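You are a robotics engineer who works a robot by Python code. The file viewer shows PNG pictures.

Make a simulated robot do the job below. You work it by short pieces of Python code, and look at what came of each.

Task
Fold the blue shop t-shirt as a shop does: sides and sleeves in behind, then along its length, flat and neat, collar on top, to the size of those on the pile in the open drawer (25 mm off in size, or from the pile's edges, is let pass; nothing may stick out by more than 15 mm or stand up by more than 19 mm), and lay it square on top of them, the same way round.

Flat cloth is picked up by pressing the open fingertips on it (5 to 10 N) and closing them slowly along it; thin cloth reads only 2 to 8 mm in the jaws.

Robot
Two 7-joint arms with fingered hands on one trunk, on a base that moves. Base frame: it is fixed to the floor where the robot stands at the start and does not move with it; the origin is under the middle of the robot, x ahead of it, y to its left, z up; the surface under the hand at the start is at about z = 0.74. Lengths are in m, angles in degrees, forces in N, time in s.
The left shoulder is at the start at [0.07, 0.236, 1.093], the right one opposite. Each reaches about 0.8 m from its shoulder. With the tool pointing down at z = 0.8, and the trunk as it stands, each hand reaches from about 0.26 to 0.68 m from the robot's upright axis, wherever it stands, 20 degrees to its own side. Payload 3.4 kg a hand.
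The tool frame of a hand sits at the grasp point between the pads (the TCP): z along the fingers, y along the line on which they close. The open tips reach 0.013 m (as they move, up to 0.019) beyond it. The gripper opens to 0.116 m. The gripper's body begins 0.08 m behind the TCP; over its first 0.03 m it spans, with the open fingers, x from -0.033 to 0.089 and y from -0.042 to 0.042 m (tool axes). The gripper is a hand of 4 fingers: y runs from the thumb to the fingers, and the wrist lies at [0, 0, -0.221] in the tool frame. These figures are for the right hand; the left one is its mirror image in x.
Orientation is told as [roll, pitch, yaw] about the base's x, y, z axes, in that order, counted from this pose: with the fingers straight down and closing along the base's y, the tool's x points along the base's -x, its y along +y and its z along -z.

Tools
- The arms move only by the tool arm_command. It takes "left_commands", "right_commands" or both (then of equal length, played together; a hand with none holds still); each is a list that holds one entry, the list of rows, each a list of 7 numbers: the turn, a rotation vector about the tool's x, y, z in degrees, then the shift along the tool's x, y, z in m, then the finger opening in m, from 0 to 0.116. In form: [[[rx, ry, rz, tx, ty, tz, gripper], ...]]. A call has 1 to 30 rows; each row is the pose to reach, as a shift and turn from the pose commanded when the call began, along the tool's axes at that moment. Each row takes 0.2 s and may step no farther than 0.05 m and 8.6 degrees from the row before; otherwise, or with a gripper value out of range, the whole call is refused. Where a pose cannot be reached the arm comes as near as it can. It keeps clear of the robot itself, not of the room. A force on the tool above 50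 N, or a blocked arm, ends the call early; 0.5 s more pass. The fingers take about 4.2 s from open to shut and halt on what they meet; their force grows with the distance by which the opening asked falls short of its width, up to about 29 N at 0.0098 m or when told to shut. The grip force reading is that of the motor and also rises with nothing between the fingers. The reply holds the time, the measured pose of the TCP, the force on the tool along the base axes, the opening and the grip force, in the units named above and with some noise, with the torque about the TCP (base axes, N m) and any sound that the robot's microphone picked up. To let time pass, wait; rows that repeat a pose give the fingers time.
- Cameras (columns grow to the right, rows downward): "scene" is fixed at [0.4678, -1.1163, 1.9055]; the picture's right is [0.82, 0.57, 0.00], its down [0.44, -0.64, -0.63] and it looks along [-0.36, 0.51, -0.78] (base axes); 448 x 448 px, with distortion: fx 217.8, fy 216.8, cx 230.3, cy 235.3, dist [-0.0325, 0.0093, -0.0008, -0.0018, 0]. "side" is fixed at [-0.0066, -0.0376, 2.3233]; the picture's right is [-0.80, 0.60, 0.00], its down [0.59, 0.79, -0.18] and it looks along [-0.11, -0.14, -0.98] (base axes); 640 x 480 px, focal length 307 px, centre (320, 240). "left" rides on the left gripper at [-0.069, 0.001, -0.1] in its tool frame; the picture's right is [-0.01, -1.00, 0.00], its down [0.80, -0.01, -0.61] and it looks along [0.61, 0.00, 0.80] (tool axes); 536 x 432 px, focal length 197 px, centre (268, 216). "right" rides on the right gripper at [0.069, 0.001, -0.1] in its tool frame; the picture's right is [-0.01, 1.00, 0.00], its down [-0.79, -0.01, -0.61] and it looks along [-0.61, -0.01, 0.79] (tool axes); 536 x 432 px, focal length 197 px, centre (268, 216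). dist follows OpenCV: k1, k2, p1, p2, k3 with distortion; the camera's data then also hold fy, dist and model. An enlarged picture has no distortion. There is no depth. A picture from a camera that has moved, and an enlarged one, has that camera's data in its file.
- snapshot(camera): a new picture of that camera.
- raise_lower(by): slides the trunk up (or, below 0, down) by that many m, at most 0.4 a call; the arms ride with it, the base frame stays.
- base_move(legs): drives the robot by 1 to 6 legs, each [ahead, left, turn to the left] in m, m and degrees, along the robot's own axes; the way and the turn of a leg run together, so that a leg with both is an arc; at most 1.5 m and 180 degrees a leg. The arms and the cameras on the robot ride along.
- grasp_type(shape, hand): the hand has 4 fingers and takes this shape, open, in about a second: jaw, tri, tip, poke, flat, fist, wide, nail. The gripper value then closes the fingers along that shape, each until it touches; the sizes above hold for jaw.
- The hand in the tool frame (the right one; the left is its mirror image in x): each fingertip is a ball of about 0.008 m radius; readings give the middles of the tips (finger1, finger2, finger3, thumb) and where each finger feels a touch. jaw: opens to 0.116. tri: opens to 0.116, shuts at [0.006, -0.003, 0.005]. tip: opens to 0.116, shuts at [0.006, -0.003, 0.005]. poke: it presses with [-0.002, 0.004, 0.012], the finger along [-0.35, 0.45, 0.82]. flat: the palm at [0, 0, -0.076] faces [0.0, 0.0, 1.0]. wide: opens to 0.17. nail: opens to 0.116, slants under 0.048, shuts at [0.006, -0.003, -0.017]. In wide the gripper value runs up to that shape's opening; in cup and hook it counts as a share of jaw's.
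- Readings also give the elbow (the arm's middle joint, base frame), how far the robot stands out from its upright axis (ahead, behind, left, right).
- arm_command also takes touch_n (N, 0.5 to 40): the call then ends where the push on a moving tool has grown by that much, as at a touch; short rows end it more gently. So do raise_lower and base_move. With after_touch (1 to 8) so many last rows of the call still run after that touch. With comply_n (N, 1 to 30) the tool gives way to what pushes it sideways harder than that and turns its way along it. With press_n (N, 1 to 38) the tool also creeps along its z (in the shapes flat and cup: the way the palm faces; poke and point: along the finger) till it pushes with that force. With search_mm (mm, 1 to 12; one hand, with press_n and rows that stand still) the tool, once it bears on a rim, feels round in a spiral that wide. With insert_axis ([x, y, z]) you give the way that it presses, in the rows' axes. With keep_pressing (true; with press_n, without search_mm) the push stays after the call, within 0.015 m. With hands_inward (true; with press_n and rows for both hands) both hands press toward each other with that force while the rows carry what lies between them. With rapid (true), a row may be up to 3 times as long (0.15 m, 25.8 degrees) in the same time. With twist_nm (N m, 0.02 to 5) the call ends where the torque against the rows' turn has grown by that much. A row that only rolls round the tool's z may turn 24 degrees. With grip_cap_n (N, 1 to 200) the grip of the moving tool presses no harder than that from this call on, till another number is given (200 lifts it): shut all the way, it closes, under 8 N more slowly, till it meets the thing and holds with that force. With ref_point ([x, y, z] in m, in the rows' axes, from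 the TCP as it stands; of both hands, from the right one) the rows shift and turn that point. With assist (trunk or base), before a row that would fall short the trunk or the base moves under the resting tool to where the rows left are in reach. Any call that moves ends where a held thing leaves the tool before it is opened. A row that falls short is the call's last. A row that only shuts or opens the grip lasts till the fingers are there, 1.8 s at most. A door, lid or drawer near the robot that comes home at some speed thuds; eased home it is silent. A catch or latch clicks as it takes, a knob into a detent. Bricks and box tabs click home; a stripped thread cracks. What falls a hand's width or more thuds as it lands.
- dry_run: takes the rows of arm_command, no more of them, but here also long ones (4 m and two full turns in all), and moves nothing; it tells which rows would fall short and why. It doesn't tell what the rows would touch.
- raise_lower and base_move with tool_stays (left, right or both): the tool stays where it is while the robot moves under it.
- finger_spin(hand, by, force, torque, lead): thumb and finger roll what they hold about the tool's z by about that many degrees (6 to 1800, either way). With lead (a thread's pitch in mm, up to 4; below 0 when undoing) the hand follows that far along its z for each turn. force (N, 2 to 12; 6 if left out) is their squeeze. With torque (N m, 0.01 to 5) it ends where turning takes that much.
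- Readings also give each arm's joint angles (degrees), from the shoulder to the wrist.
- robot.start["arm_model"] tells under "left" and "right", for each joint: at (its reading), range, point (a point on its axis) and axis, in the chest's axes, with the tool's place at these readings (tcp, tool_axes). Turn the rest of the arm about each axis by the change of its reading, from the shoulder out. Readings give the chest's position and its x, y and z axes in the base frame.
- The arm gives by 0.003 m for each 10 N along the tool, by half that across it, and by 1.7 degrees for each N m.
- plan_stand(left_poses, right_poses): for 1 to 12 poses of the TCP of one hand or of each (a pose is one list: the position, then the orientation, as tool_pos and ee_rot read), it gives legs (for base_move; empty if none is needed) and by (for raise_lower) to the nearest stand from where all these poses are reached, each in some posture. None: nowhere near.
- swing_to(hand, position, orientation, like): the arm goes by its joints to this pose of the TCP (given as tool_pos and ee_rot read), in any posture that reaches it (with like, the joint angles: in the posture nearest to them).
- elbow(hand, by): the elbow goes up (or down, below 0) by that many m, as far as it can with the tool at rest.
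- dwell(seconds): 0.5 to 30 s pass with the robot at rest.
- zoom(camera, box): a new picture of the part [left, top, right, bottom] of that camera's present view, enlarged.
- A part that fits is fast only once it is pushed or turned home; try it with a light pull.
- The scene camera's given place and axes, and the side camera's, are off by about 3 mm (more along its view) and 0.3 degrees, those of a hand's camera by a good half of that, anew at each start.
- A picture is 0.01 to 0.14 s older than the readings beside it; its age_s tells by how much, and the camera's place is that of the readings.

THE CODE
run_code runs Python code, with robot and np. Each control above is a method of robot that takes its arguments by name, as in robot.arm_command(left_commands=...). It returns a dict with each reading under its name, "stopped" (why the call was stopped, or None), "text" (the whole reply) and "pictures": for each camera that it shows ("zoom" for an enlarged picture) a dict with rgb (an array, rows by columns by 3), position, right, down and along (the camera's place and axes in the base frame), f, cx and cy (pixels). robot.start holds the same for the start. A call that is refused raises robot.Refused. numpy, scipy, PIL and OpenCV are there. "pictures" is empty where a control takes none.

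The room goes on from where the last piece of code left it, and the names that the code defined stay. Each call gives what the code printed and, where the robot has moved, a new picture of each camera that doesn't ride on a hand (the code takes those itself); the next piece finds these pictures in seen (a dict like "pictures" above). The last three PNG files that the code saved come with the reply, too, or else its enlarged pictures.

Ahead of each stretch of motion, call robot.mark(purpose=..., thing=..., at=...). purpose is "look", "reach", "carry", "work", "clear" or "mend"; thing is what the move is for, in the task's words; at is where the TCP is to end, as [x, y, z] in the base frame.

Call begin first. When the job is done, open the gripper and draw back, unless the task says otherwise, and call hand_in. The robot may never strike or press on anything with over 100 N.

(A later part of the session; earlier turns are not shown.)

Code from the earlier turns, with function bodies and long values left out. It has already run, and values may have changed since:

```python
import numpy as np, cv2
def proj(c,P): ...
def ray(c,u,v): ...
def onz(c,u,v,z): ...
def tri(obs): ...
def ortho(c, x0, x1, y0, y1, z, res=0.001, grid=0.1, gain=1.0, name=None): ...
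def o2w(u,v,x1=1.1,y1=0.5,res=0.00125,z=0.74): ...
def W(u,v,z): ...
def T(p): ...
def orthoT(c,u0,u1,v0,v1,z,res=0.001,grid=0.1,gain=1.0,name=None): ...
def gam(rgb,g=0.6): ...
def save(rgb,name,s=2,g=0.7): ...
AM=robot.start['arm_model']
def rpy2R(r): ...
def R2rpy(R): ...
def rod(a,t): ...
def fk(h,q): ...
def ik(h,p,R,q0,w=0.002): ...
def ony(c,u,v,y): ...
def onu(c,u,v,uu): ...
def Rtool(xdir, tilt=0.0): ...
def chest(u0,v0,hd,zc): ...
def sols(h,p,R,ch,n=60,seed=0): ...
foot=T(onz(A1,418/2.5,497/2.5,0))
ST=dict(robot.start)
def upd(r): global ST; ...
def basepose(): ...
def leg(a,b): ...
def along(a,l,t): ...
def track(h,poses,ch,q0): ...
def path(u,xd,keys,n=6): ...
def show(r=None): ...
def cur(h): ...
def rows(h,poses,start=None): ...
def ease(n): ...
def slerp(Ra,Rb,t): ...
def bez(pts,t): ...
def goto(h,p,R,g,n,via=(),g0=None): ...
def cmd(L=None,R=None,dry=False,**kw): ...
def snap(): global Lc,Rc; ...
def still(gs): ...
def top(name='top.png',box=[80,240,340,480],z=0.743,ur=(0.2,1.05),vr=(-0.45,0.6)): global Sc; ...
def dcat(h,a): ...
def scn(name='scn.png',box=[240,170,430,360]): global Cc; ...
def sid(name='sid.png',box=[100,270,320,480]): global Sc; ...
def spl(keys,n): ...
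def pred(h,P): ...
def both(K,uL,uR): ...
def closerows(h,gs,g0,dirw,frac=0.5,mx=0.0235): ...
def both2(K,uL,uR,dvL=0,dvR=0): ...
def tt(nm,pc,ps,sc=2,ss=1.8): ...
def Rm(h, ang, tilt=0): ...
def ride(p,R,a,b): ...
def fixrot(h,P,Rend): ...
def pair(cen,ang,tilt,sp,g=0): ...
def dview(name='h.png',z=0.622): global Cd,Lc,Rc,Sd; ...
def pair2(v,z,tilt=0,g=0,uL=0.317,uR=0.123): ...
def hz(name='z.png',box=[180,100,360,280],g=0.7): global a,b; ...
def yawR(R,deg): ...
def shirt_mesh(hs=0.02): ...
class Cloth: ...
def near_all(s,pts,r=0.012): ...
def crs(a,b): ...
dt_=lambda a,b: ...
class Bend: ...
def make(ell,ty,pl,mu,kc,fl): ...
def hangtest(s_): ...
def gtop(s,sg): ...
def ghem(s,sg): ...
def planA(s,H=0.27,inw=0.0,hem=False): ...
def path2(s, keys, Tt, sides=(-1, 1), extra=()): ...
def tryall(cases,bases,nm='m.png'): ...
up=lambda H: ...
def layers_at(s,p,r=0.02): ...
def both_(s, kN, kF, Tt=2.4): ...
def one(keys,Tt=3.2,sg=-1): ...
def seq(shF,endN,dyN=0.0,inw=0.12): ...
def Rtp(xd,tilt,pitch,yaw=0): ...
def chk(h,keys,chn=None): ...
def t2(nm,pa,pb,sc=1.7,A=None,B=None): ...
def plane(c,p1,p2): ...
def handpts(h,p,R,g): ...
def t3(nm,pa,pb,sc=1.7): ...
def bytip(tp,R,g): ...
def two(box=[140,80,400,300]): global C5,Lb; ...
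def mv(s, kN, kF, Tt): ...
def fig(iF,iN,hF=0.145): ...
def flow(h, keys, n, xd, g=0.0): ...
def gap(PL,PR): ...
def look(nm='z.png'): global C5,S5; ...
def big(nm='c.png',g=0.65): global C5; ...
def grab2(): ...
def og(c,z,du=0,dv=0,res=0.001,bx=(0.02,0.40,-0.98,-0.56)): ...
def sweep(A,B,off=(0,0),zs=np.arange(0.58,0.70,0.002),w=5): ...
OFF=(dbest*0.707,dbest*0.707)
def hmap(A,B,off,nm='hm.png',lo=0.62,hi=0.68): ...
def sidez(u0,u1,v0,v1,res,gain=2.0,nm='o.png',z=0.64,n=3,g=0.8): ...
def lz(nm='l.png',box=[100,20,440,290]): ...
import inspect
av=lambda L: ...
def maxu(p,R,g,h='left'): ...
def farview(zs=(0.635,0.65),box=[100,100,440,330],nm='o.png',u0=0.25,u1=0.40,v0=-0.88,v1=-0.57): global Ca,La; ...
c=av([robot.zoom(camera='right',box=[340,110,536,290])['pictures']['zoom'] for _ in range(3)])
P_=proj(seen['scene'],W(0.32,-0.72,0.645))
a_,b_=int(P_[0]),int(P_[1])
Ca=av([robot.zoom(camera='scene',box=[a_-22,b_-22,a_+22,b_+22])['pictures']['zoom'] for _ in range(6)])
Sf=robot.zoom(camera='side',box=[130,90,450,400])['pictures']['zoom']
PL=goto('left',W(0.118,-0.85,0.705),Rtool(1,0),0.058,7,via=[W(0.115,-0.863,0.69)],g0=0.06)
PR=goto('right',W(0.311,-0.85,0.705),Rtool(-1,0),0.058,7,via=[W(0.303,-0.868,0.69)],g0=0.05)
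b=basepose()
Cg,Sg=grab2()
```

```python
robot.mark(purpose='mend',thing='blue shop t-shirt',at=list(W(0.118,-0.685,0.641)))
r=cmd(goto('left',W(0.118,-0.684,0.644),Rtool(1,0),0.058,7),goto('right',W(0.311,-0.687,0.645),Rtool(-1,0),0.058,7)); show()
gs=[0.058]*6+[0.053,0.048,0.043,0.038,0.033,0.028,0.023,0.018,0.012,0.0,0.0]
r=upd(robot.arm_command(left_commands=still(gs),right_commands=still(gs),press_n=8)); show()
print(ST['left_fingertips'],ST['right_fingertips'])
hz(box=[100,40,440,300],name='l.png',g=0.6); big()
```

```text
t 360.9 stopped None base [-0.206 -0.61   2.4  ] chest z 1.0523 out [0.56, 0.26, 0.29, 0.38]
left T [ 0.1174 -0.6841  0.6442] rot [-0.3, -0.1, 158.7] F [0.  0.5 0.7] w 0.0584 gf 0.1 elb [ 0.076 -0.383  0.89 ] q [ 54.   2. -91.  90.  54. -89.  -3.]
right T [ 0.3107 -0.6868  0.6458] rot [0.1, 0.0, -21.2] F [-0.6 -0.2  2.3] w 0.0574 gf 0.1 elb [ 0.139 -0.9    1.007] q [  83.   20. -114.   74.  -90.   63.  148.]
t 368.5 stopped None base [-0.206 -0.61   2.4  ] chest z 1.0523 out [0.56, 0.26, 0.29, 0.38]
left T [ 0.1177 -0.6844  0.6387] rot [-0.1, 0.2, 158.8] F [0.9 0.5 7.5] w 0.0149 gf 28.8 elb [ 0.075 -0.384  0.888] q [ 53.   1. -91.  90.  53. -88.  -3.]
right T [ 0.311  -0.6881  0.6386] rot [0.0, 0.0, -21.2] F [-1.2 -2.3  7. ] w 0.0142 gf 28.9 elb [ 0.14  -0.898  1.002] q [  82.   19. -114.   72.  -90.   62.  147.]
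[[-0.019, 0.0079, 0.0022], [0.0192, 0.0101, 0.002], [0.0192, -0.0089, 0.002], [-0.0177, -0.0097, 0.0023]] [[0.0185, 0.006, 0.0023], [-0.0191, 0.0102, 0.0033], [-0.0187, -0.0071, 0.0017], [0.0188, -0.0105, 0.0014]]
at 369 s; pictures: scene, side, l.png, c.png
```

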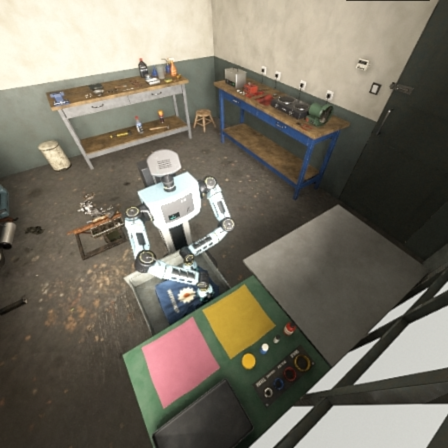

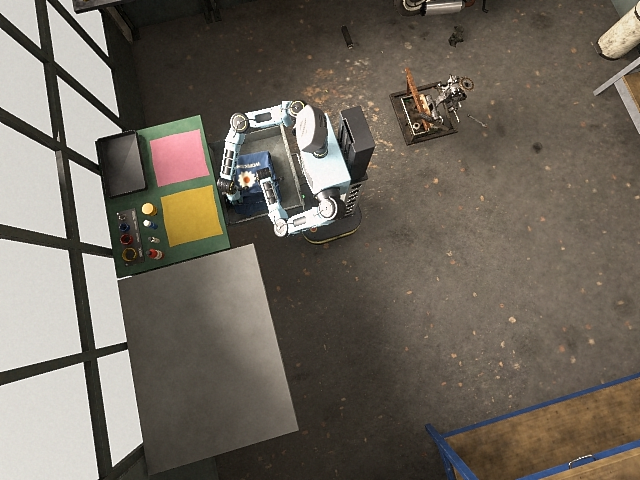

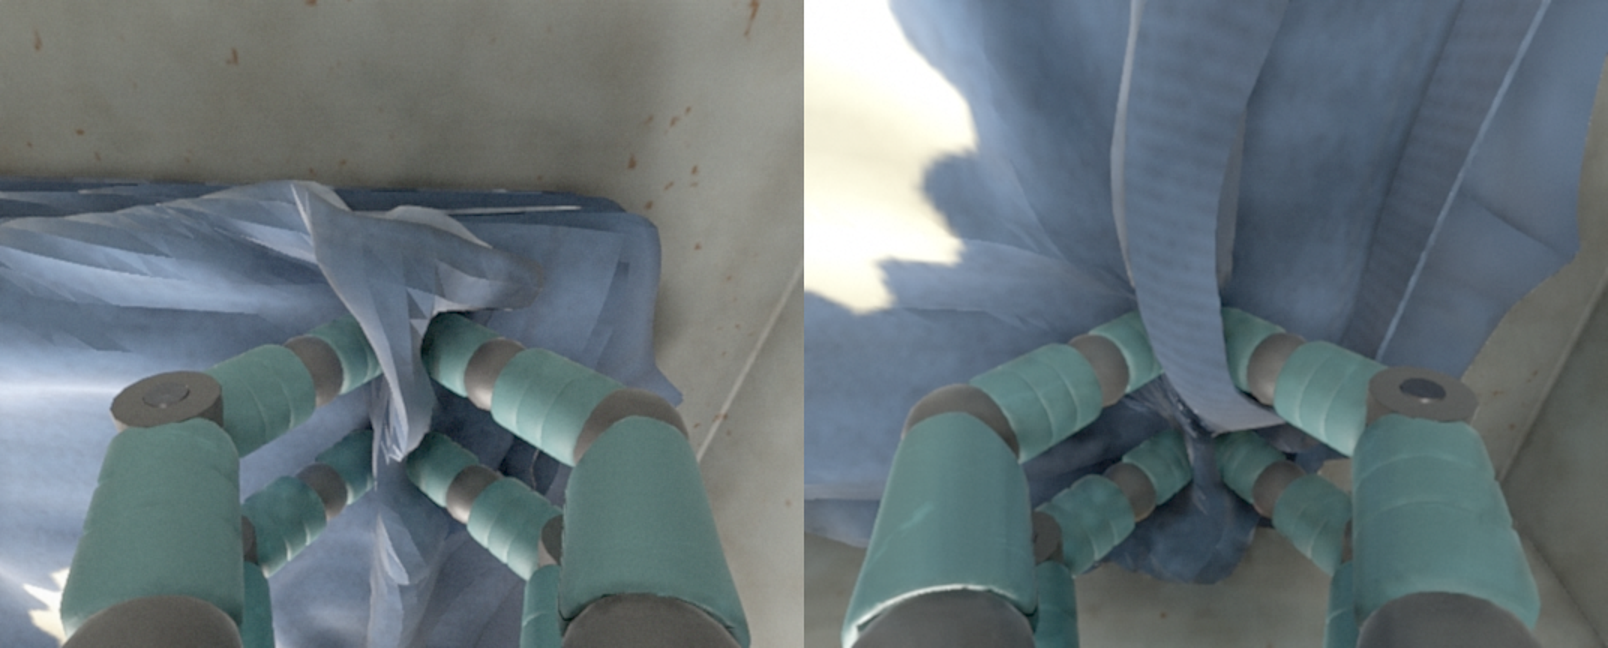

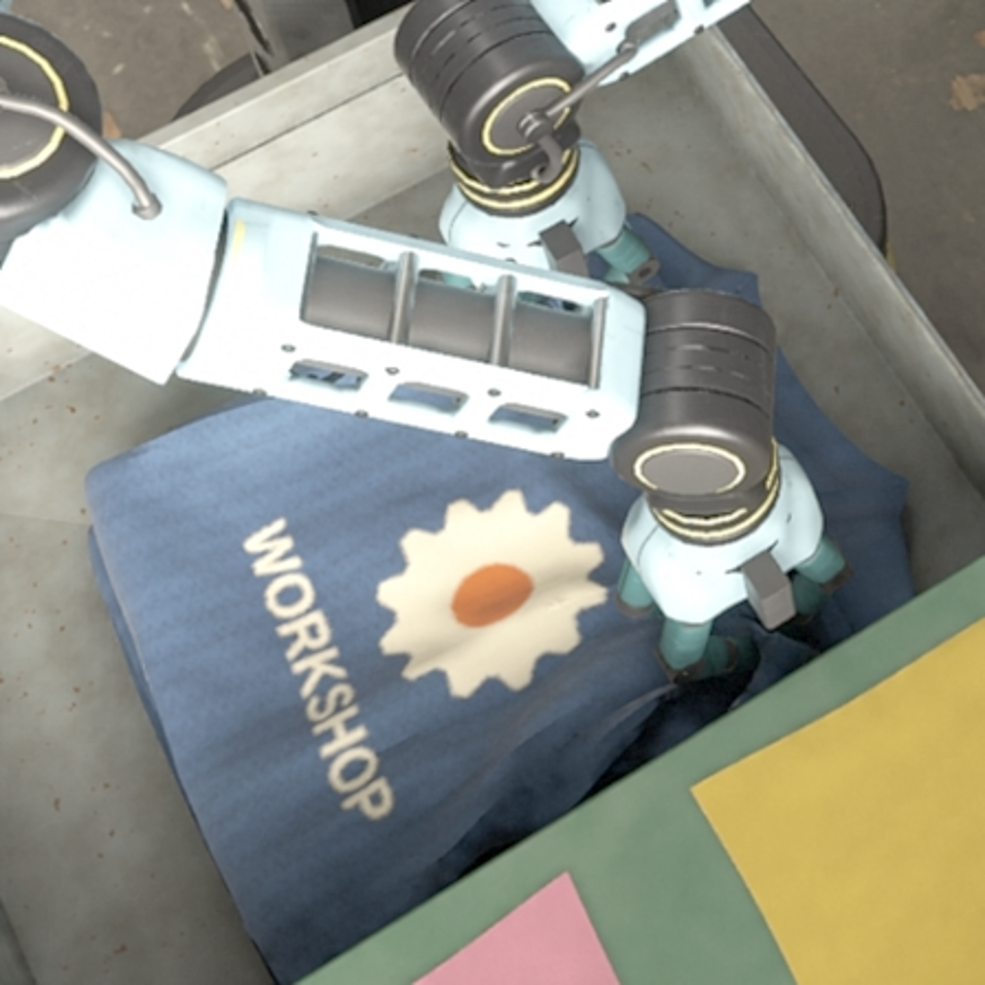

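```python
robot.mark(purpose='mend',thing='blue shop t-shirt',at=list(W(0.118,-0.72,0.73)))
r=cmd(goto('left',W(0.1175,-0.72,0.73),Rtool(1,0),0.0,8,via=[W(0.1177,-0.69,0.69)]),goto('right',W(0.311,-0.722,0.73),Rtool(-1,0),0.0,8,via=[W(0.311,-0.693,0.69)])); show()
hz(box=[100,40,440,300],name='l.png',g=0.6); big(); sidez(0.02,0.40,-0.98,-0.54,0.0005,nm='s.png',gain=1.6,z=0.63)
```

```text
t 371.8 stopped None base [-0.206 -0.61   2.4  ] chest z 1.0523 out [0.56, 0.26, 0.29, 0.43]
left T [ 0.1182 -0.7194  0.7268] rot [-0.2, -0.1, 158.7] F [ 0.3  0.3 -0.5] w 0.0145 gf 28.9 elb [ 0.09  -0.417  0.918] q [ 59.  -6. -84.  90.  59. -99.  -0.]
right T [ 0.311  -0.7215  0.7269] rot [0.2, 0.0, -21.2] F [ 0.6 -0.6 -0.2] w 0.0142 gf 29.0 elb [ 0.129 -0.947  1.05 ] q [  92.   30. -111.   86.  -87.   70.  147.]
at 372 s; pictures: scene, side, l.png, c.png, s.png
```

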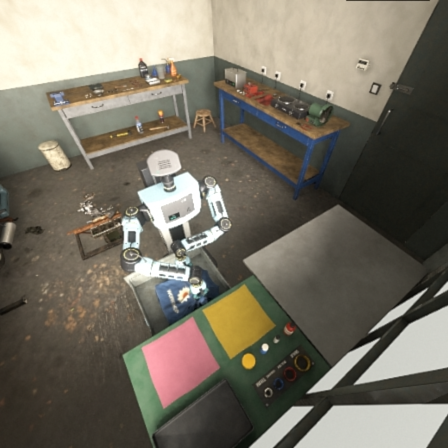

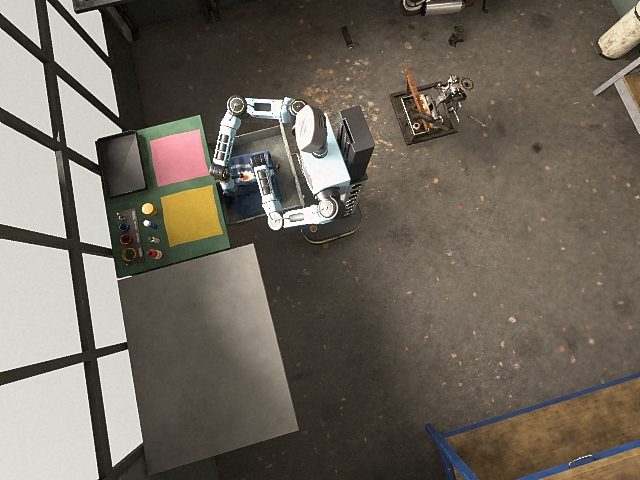

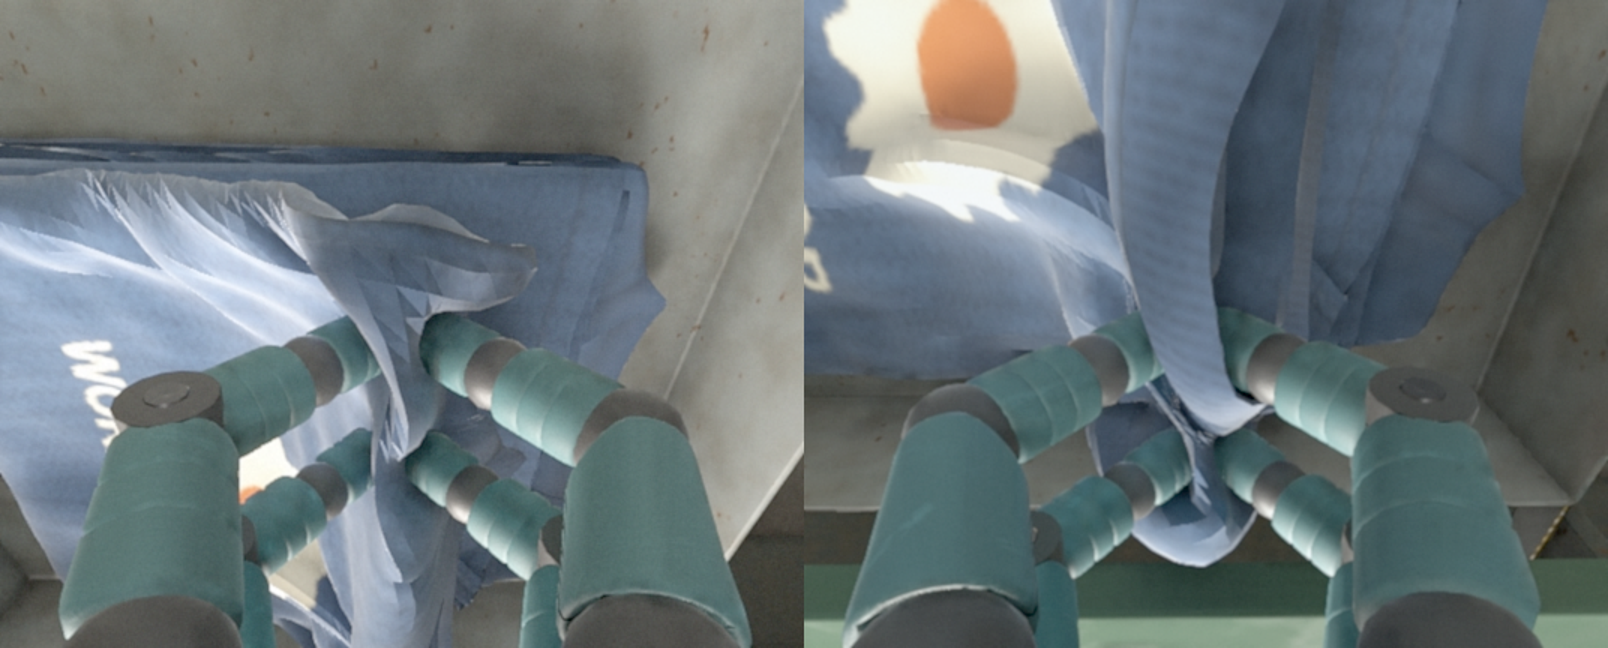

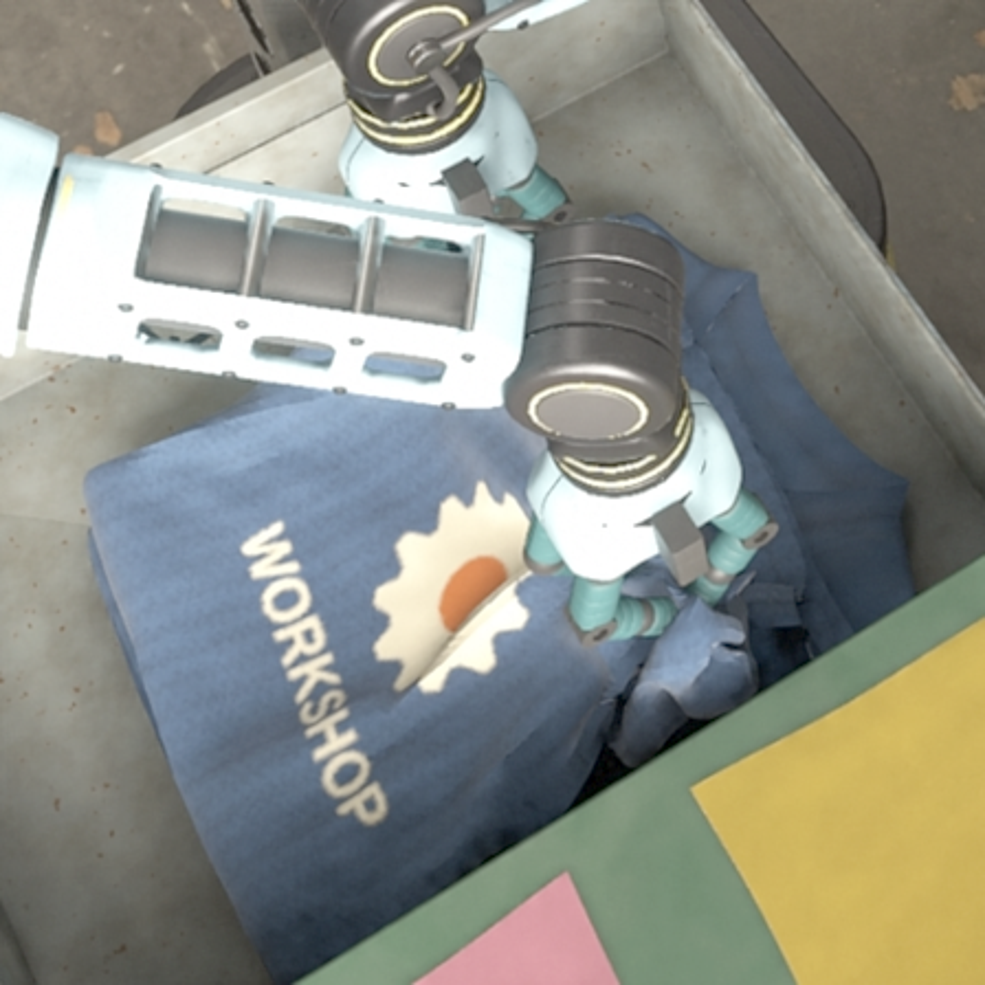

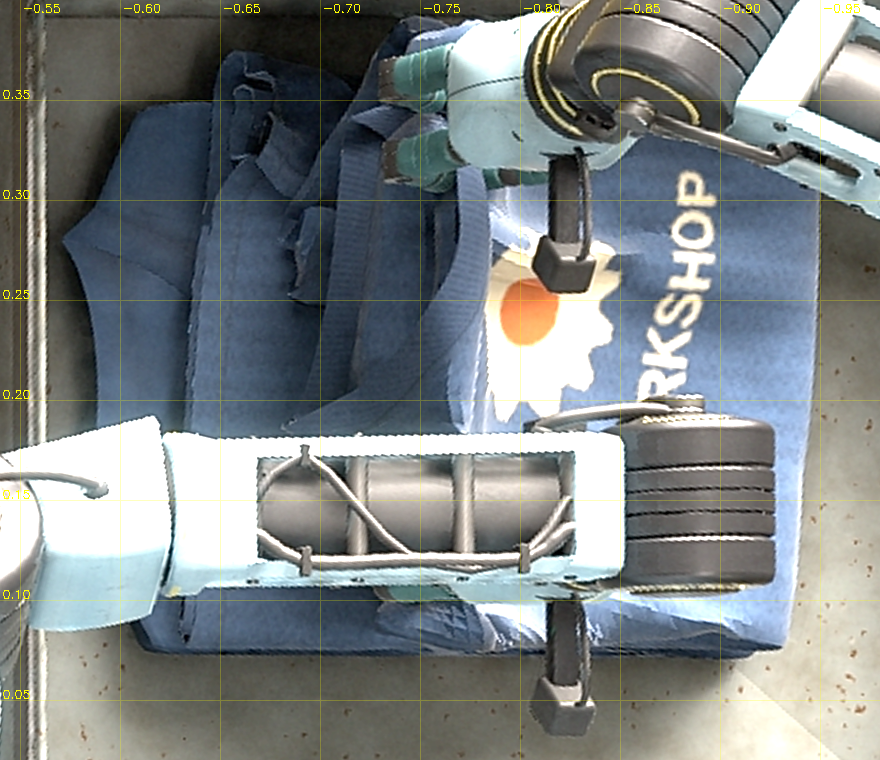

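```python
print([k for k in ST.keys()]); print(robot.start['text'][:1500])
def pose(u,v,z,R): return [float(x) for x in np.r_[W(u,v,z),R2rpy(R)]]
for z_,t_ in ((1.39,0),(1.39,35),(1.39,55),(1.45,55)):
    o=robot.plan_stand(left_poses=[pose(0.118,-0.66,z_,Rtp(1,t_,0))],right_poses=[pose(0.311,-0.66,z_,Rtp(-1,-t_,0))]); print(z_,t_,o['text'][:400] if isinstance(o,dict) else o)
print({h:[j['range'] for j in AM[h]['joints']] for h in ('left','right')} if 'joints' in AM['left'] else AM['left'])
```

```text
['stopped', 'text', 'time', 'left_tool_pos', 'left_ee_rot', 'left_force', 'left_moment', 'left_grip_width', 'left_grasp_force', 'left_shape', 'left_fingertips', 'left_joint angles', 'left_elbow', 'right_tool_pos', 'right_ee_rot', 'right_force', 'right_moment', 'right_grip_width', 'right_grasp_force', 'right_shape', 'right_fingertips', 'right_joint angles', 'right_elbow', 'trunk travel left (down, up)', 'robot x, y, heading', 'stands out', 'chest position', 'chest axes', 'pictures', 'arm_model', 'cut short', "left joints allow a turn about the tool's z of", "right joints allow a turn about the tool's z of", 'left_mean force', 'right_mean force', 'stopped in row 4 (left hand)', 'stopped in row 5 (left hand)', 'stopped in row 13 (right hand)']
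time: 0.0
left_tool_pos: [0.5774, 0.0976, 1.0637]
left_ee_rot: [-0.1, 0.0, -0.1]
left_force: [0.0, 0.0, 0.0]
left_moment: [0.0, 0.0, 0.0]
left_grip_width: 0.1158
left_grasp_force: 0.1
left_shape: jaw
left_fingertips: [[-0.0181, 0.0659, 0.0055], [0.0191, 0.066, 0.0046], [0.0187, -0.0658, 0.0048], [-0.0192, -0.0661, 0.0047]]
left_joint angles: [122.0, 6.1, -118.1, 43.8, -51.5, 97.7, -57.7]
left_elbow: [0.31, 0.24, 1.227]
right_tool_pos: [0.3875, -0.3079, 1.0051]
right_ee_rot: [0.0, 0.1, 0.0]
right_force: [0.0, 0.0, 0.0]
right_moment: [0.0, 0.0, 0.0]
right_grip_width: 0.1158
right_grasp_force: 0.0
right_shape: jaw
right_fingertips: [[0.0183, 0.0665, 0.0048], [-0.0188, 0.0659, 0.0049], [-0.0189, -0.0662, 0.0053], [0.0186, -0.0659, 0.0047]]
right_joint angles: [142.3, 72.2, -122.3, 117.5, -68.8, 99.3, 132.7]
right_elbow: [0.147, -0.489, 1.168]
trunk travel left (down, up): [-0.6, 0.34]
robot x, y, heading: [0.002, -0.0029, 0.1]
stands out: [0.67, 0.26, 0.32, 0.56]
chest position: [0.003, -0.0012, 1.093]
chest axes: [[1.0, 0.0, -0.0028], [0.0, 1.0, 0.0011], [0.0028, -0.0011, 1.0]]
1.39 0 legs: [[0.15, 0.075, 0.0]]
by: 0.3
1.39 35 legs: [[0.075, 0.0, 0.0]]
by: 0.3
1.39 55 legs: []
by: 0.3
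1.45 55 legs: [[0.075, 0.0, 0.0]]
by: 0.3
{'at': [121.96, 6.09, -118.06, 43.77, -51.49, 97.74, -57.74], 'range': [[-66.0, 170.0], [-23.0, 147.0], [-147.0, 147.0], [2.0, 144.0], [-164.0, 164.0], [-115.0, 115.0], [-172.0, 172.0]], 'point': [[0.067, 0.1704, 0.0001], [0.067, 0.2373, 0.0], [0.1361, 0.246, 0.0434], [0.3067, 0.2413, 0.1346], [0.3978, 0.2101, 0.166], [0.5703, 0.1007, 0.1952], [0.5707, 0.1005, 0.1402]], 'axis': [[0.0, -1.0, 0.0011], [-0.5317, 0.0009, 0.8469], [-0.8421, -0.1066, -0.5286], [0.427, 0.4669, -0.7744], [-0.836, 0.5302, -0.1413], [0.5356, 0.8445, 0.0004], [-0.0059, 0.0033, 1.0]], 'slides': [False, False, False, False, False, False, False], 'tcp': [0.5716, 0.0999, -0.0262], 'tool_axes': [[-1.0, 0.0021, -0.0059], [0.0021, 1.0, -0.0033], [0.0059, -0.0033, -1.0]]}
at 372 s; pictures: scene, side
```

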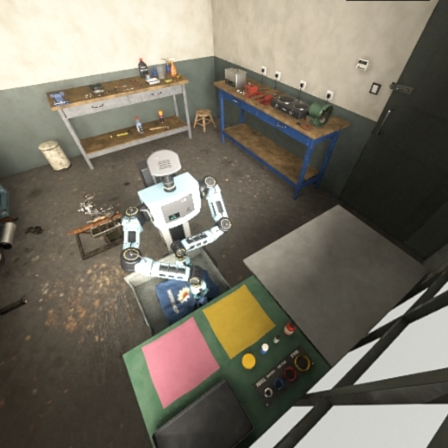

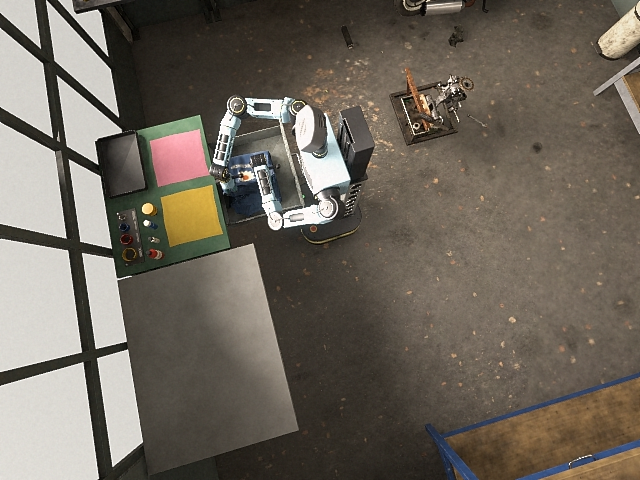

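```python
chn=(np.array(ST['chest position']),np.array(ST['chest axes']).T)
def test(h,keys,n=14,q0=None,chn_=None,xd=None):
    xd=1 if h=='left' else -1
    P=flow(h,keys,n,xd); o=track(h,[(p,R) for p,R,g in P],chn_ or chn,q0 if q0 is not None else ST[h+'_joint angles'])
    rg=np.array(AM[h]['range']); Q=np.array([s[0] for s in o]); mg=np.minimum(Q-rg[:,0],rg[:,1]-Q).min(0)
    return round(max(s[1] for s in o),4),round(max(s[2] for s in o),1),np.round(Q[-1]).tolist(),'margin',round(mg.min()),int(mg.argmin()),np.round(o[-1][3],2).tolist()
for vv in (-0.66,-0.61):
  for t_ in (0,25,45,60):
    print(vv,t_,'L',test('left',[(0.118,-0.72,0.727,0,0,0),(0.118,vv,1.015,t_,0,0)]))
    print(vv,t_,'R',test('right',[(0.311,-0.72,0.727,0,0,0),(0.311,vv,1.015,-t_,0,0)]))
```

```text
-0.66 0 L (np.float64(0.0), np.float64(0.0), [98.0, -0.0, -64.0, 95.0, 101.0, -115.0, 7.0], 'margin', 0, 5, [0.12, -0.39, 1.1])
-0.66 0 R (np.float64(0.0), np.float64(0.0), [116.0, 18.0, -95.0, 69.0, -68.0, 101.0, 145.0], 'margin', 14, 5, [0.12, -0.89, 1.17])
-0.66 25 L (np.float64(0.0), np.float64(0.0), [73.0, 4.0, -44.0, 113.0, 86.0, -113.0, 7.0], 'margin', 2, 5, [0.12, -0.36, 0.99])
-0.66 25 R (np.float64(0.0), np.float64(0.0), [109.0, 35.0, -88.0, 82.0, -60.0, 85.0, 143.0], 'margin', 25, 6, [0.11, -0.96, 1.13])
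-0.66 45 L (np.float64(0.0), np.float64(0.0), [60.0, 15.0, -38.0, 125.0, 85.0, -95.0, 1.0], 'margin', 16, 5, [0.1, -0.31, 0.94])
-0.66 45 R (np.float64(0.0), np.float64(0.0), [100.0, 46.0, -83.0, 89.0, -52.0, 71.0, 135.0], 'margin', 26, 6, [0.09, -1.01, 1.09])
-0.66 60 L (np.float64(0.0), np.float64(0.0), [48.0, 22.0, -34.0, 132.0, 85.0, -80.0, -6.0], 'margin', 12, 3, [0.06, -0.27, 0.9])
-0.66 60 R (np.float64(0.0), np.float64(0.0), [91.0, 52.0, -79.0, 92.0, -43.0, 62.0, 126.0], 'margin', 26, 6, [0.07, -1.03, 1.06])
-0.61 0 L (np.float64(0.0), np.float64(0.0), [98.0, 10.0, -63.0, 104.0, 105.0, -115.0, 7.0], 'margin', 0, 5, [0.12, -0.34, 1.1])
-0.61 0 R (np.float64(0.0), np.float64(0.0), [115.0, 8.0, -94.0, 60.0, -68.0, 101.0, 146.0], 'margin', 14, 5, [0.12, -0.84, 1.17])
-0.61 25 L (np.float64(0.0), np.float64(0.0), [71.0, 13.0, -39.0, 119.0, 92.0, -114.0, 5.0], 'margin', 1, 5, [0.12, -0.32, 0.99])
-0.61 25 R (np.float64(0.0), np.float64(0.0), [109.0, 27.0, -88.0, 77.0, -62.0, 83.0, 146.0], 'margin', 25, 6, [0.12, -0.93, 1.14])
-0.61 45 L (np.float64(0.0), np.float64(0.0), [58.0, 24.0, -32.0, 129.0, 92.0, -96.0, -2.0], 'margin', 15, 3, [0.08, -0.26, 0.94])
-0.61 45 R (np.float64(0.0), np.float64(0.0), [100.0, 39.0, -83.0, 87.0, -55.0, 68.0, 140.0], 'margin', 26, 6, [0.11, -0.98, 1.1])
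-0.61 60 L (np.float64(0.0), np.float64(0.0), [44.0, 31.0, -26.0, 134.0, 94.0, -81.0, -10.0], 'margin', 10, 3, [0.04, -0.23, 0.9])
-0.61 60 R (np.float64(0.0), np.float64(0.0), [91.0, 45.0, -78.0, 91.0, -47.0, 58.0, 131.0], 'margin', 26, 6, [0.09, -1.01, 1.06])
at 372 s; pictures: none, as the robot has not moved
```

```python
robot.mark(purpose='mend',thing='blue shop t-shirt',at=list(W(0.105,-0.67,1.385)))
tl=T(cur('left')[0]); tr=T(cur('right')[0])
PL=flow('left',[(*tl,0,0,0),(0.115,-0.715,0.86,20,0,0),(0.112,-0.675,1.015,40,0,0)],15,1)
PR=flow('right',[(*tr,0,0,0),(0.308,-0.72,0.86,3,0,0),(0.305,-0.685,1.02,5,0,0)],15,-1)
tx=cmd(PL,PR,dry=True)['text']; print(tx[:200],min(gap(PL,PR))); assert tx.startswith('every row')
r=cmd(PL,PR); show(); print(ST['trunk travel left (down, up)'])
r=upd(robot.raise_lower(by=0.372)); show()
def scz(p,hw=60,nm='c.png',sc=2.2,g=0.65,n=2):
    P_=proj(seen['scene'],W(*p)); a_,b_=int(P_[0]),int(P_[1])
    c=av([robot.zoom(camera='scene',box=[max(0,a_-hw),max(0,b_-hw),min(448,a_+hw),min(448,b_+hw)])['pictures']['zoom'] for _ in range(n)]); save(c['rgb'].astype(np.uint8),nm,sc,g); return c
def sdz(p,hw=60,nm='s.png',sc=1.7,g=0.65,n=2):
    P_=proj(seen['side'],W(*p)); a_,b_=int(P_[0]),int(P_[1]); hh=int(hw*0.75)
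    c=av([robot.zoom(camera='side',box=[max(0,a_-hw),max(0,b_-hh),min(640,a_+hw),min(480,b_+hh)])['pictures']['zoom'] for _ in range(n)]); save(c['rgb'].astype(np.uint8),nm,sc,g); return c
scz((0.2,-0.68,1.0),75); sdz((0.2,-0.68,1.05),90); snap(); save(np.hstack([Lc['rgb'],Rc['rgb']]),'lr.png',1.5,0.7)
```

```text
every row is in reach
left fingertips at the last pose, as now bent (base frame): [[-0.161, -0.668, 1.019], [-0.125, -0.683, 1.02], [-0.12, -0.67, 1.008], [-0.155, -0.656, 1.007]]
right fingertips at  0.048
t 375.9 stopped None base [-0.206 -0.61   2.4  ] chest z 1.0514 out [0.56, 0.26, 0.34, 0.37]
left T [ 0.1124 -0.6739  1.0148] rot [40.1, -0.2, 158.7] F [ 0.4  1.4 -1.8] w 0.0135 gf 29.0 elb [ 0.111 -0.325  0.961] q [ 66.  11. -42. 122.  85. -98.   6.]
right T [ 0.3051 -0.6842  1.0195] rot [-5.1, -0.1, -21.4] F [ 0.2 -0.2 -1. ] w 0.0142 gf 29.1 elb [ 0.115 -0.897  1.174] q [118.  19. -97.  72. -69. 105. 146.]
[-0.559, 0.381]
t 381.1 stopped None base [-0.206 -0.61   2.4  ] chest z 1.4243 out [0.56, 0.26, 0.34, 0.37]
left T [ 0.1133 -0.6737  1.3863] rot [40.1, -0.2, 158.7] F [ 0.5  1.3 -1.4] w 0.0135 gf 29.5 elb [ 0.109 -0.324  1.332] q [ 66.  12. -42. 123.  84. -98.   6.]
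right T [ 0.3054 -0.6845  1.3915] rot [-5.1, -0.1, -21.4] F [-0.2 -0.2 -0.9] w 0.0142 gf 29.0 elb [ 0.114 -0.897  1.549] q [119.  20. -98.  73. -68. 104. 146.]
at 383 s; pictures: scene, side, c.png, s.png, lr.png
```

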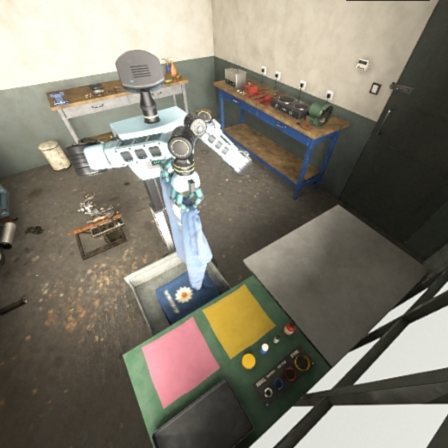

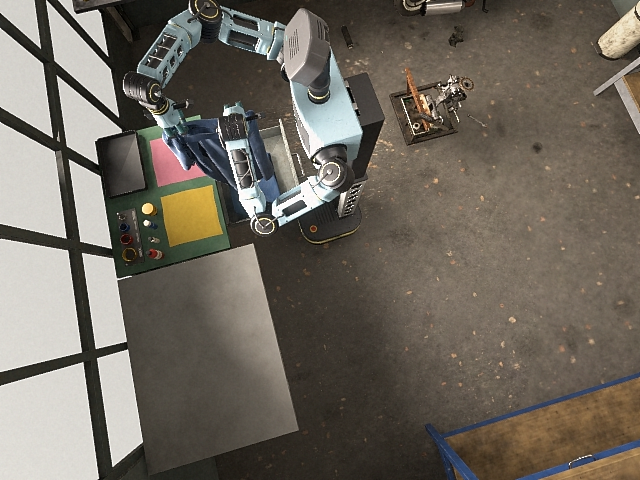

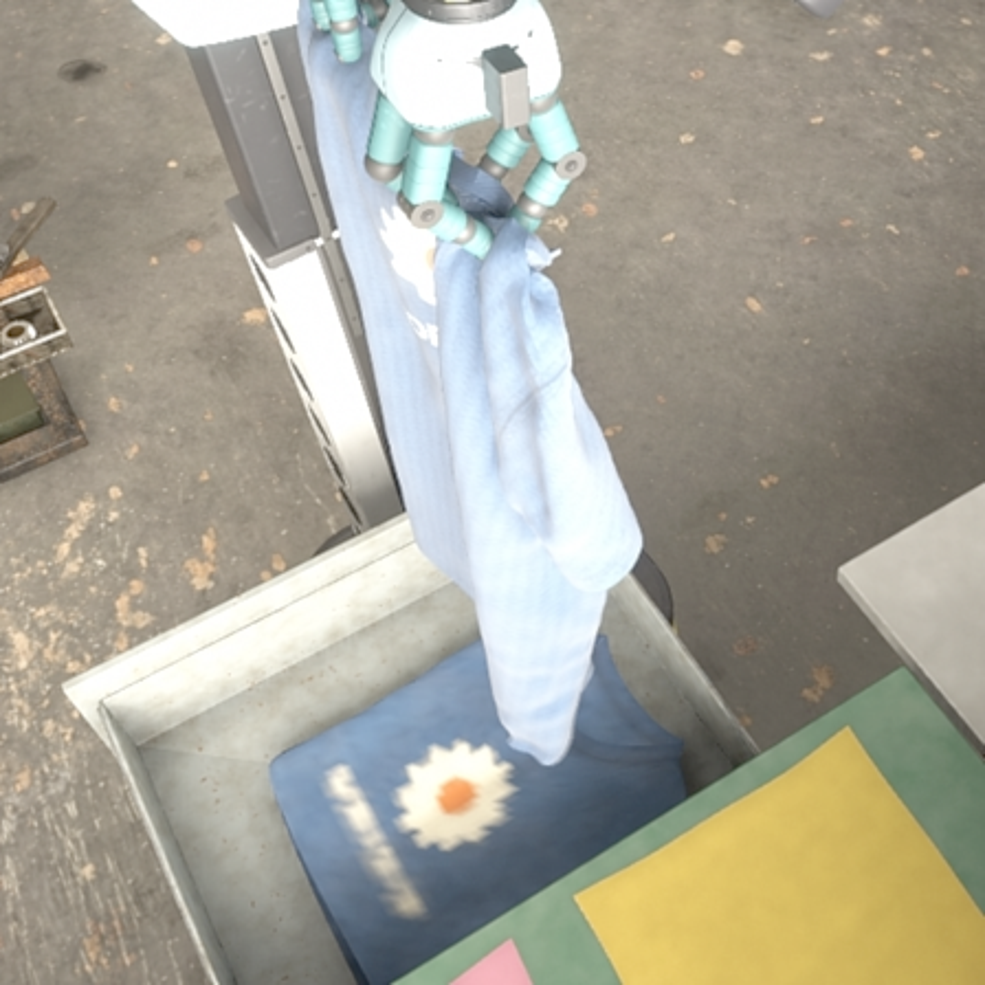

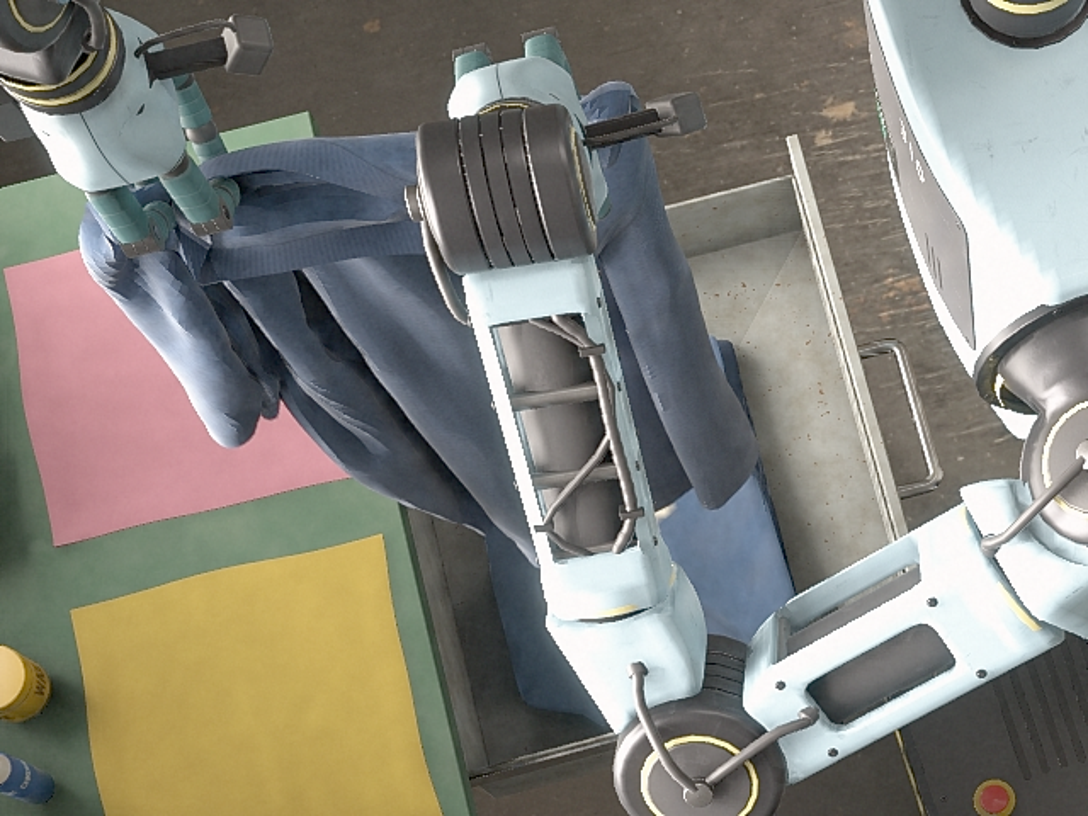

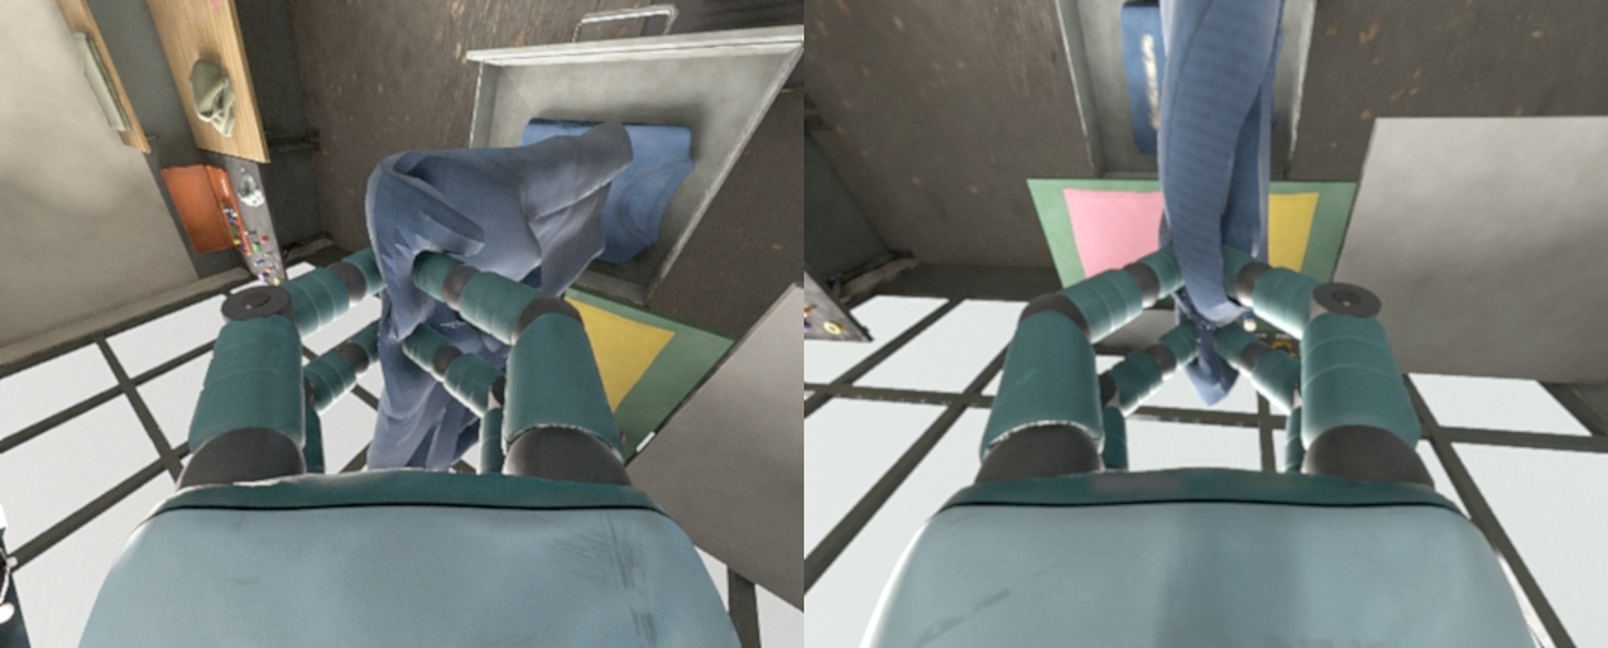

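```python
c=scz((0.2,-0.68,1.0),75)
for px in [(550,765),(512,745),(420,552)]:
    o,d=ray(c,px[0]/2.2,px[1]/2.2); o=T(o); d=T(d)
    print(px,[np.round(o+d*(u_-o[0])/d[0],3).tolist() for u_ in (0.06,0.1,0.33,0.36)])
wp=[basepose(),[-0.19,-0.22,2.4],[0.03,0.10,2.4],[0.03,0.68,2.4]]
print([np.round(leg(p,q),3) for p,q in zip(wp[:-1],wp[1:])])
orthoT(robot.snapshot(camera='side')['pictures']['side'],-0.7,1.1,0.0,1.6,0.0,res=0.002,grid=0.1,gain=1.6,name='o.png');
```

```text
(550, 765) [[0.06, -0.658, 0.228], [0.1, -0.669, 0.314], [0.33, -0.731, 0.808], [0.36, -0.74, 0.872]]
(512, 745) [[0.06, -0.697, 0.332], [0.1, -0.706, 0.412], [0.33, -0.757, 0.876], [0.36, -0.763, 0.936]]
(420, 552) [[0.06, -0.726, 0.781], [0.1, -0.733, 0.839], [0.33, -0.776, 1.17], [0.36, -0.781, 1.213]]
[array([ 0.032,  0.389, -0.   ]), array([0.233, 0.311, 0.   ]), array([0.024, 0.579, 0.   ])]
at 383 s; pictures: c.png, o.png
```

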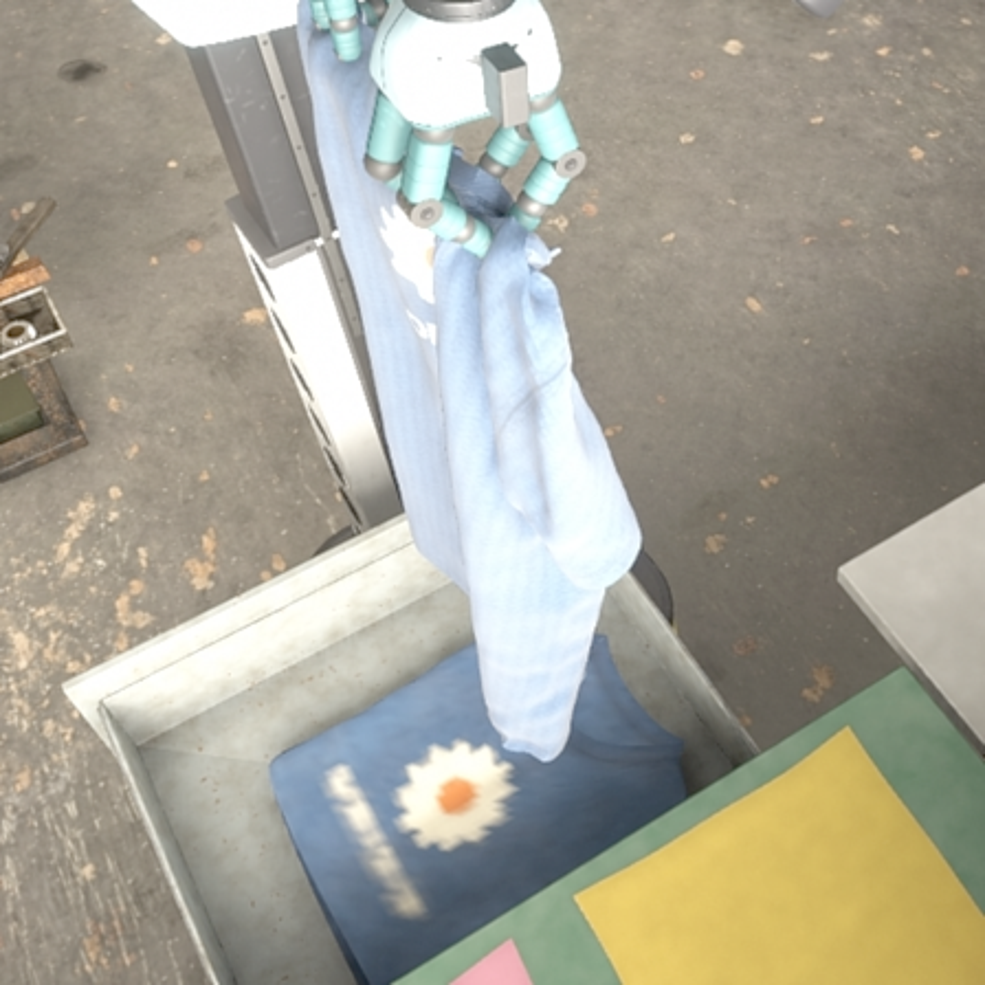

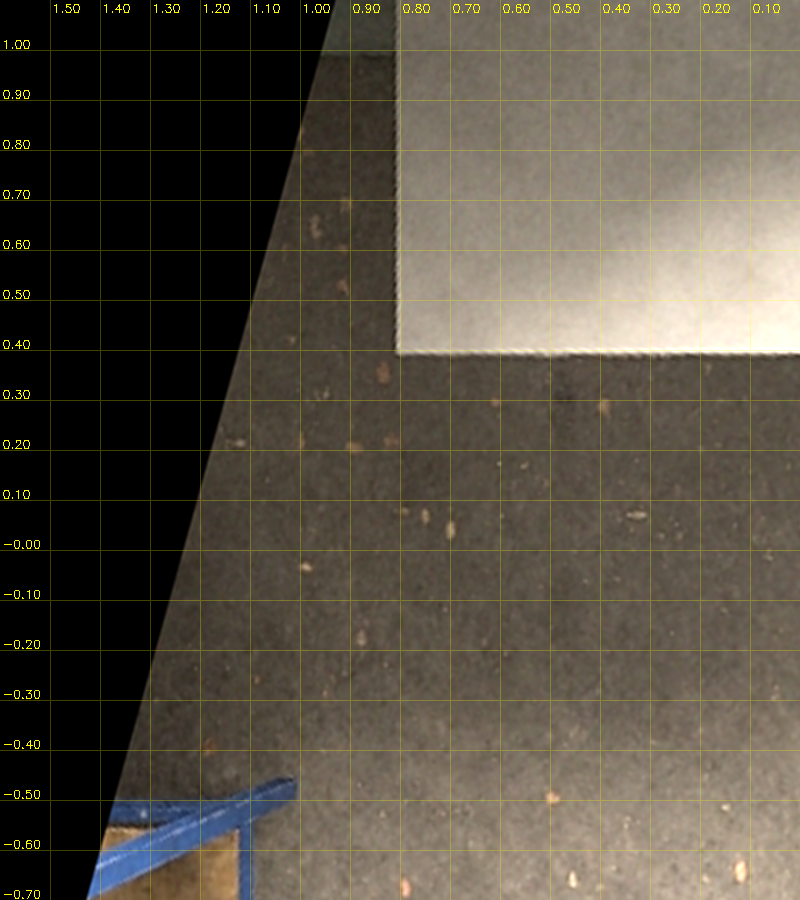

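```python
robot.mark(purpose='mend',thing='blue shop t-shirt',at=list(W(0.35,0.63,1.386)))
wp=[basepose(),[-0.19,-0.22,2.4],[0.03,0.10,2.4],[0.03,0.695,2.4]]
r=upd(robot.base_move(legs=[leg(p,q) for p,q in zip(wp[:-1],wp[1:])])); show()
scz((0.45,0.63,1.05),55); sdz((0.45,0.6,1.05),110); snap(); save(np.hstack([Lc['rgb'],Rc['rgb']]),'lr.png',1.5,0.7)
```

```text
t 391.1 stopped None base [0.028 0.685 1.7  ] chest z 1.4243 out [0.56, 0.26, 0.34, 0.37]
left T [0.3479 0.6176 1.3869] rot [40.1, -0.2, 158.1] F [ 0.8  1.2 -1.6] w 0.0135 gf 29.3 elb [0.348 0.968 1.332] q [ 66.  11. -42. 123.  84. -98.   6.]
right T [0.5404 0.6049 1.3924] rot [-5.0, -0.1, -22.0] F [-0.1 -0.5 -0.9] w 0.0142 gf 28.8 elb [0.347 0.396 1.549] q [119.  19. -98.  73. -68. 104. 146.]
at 393 s; pictures: scene, side, c.png, s.png, lr.png
```

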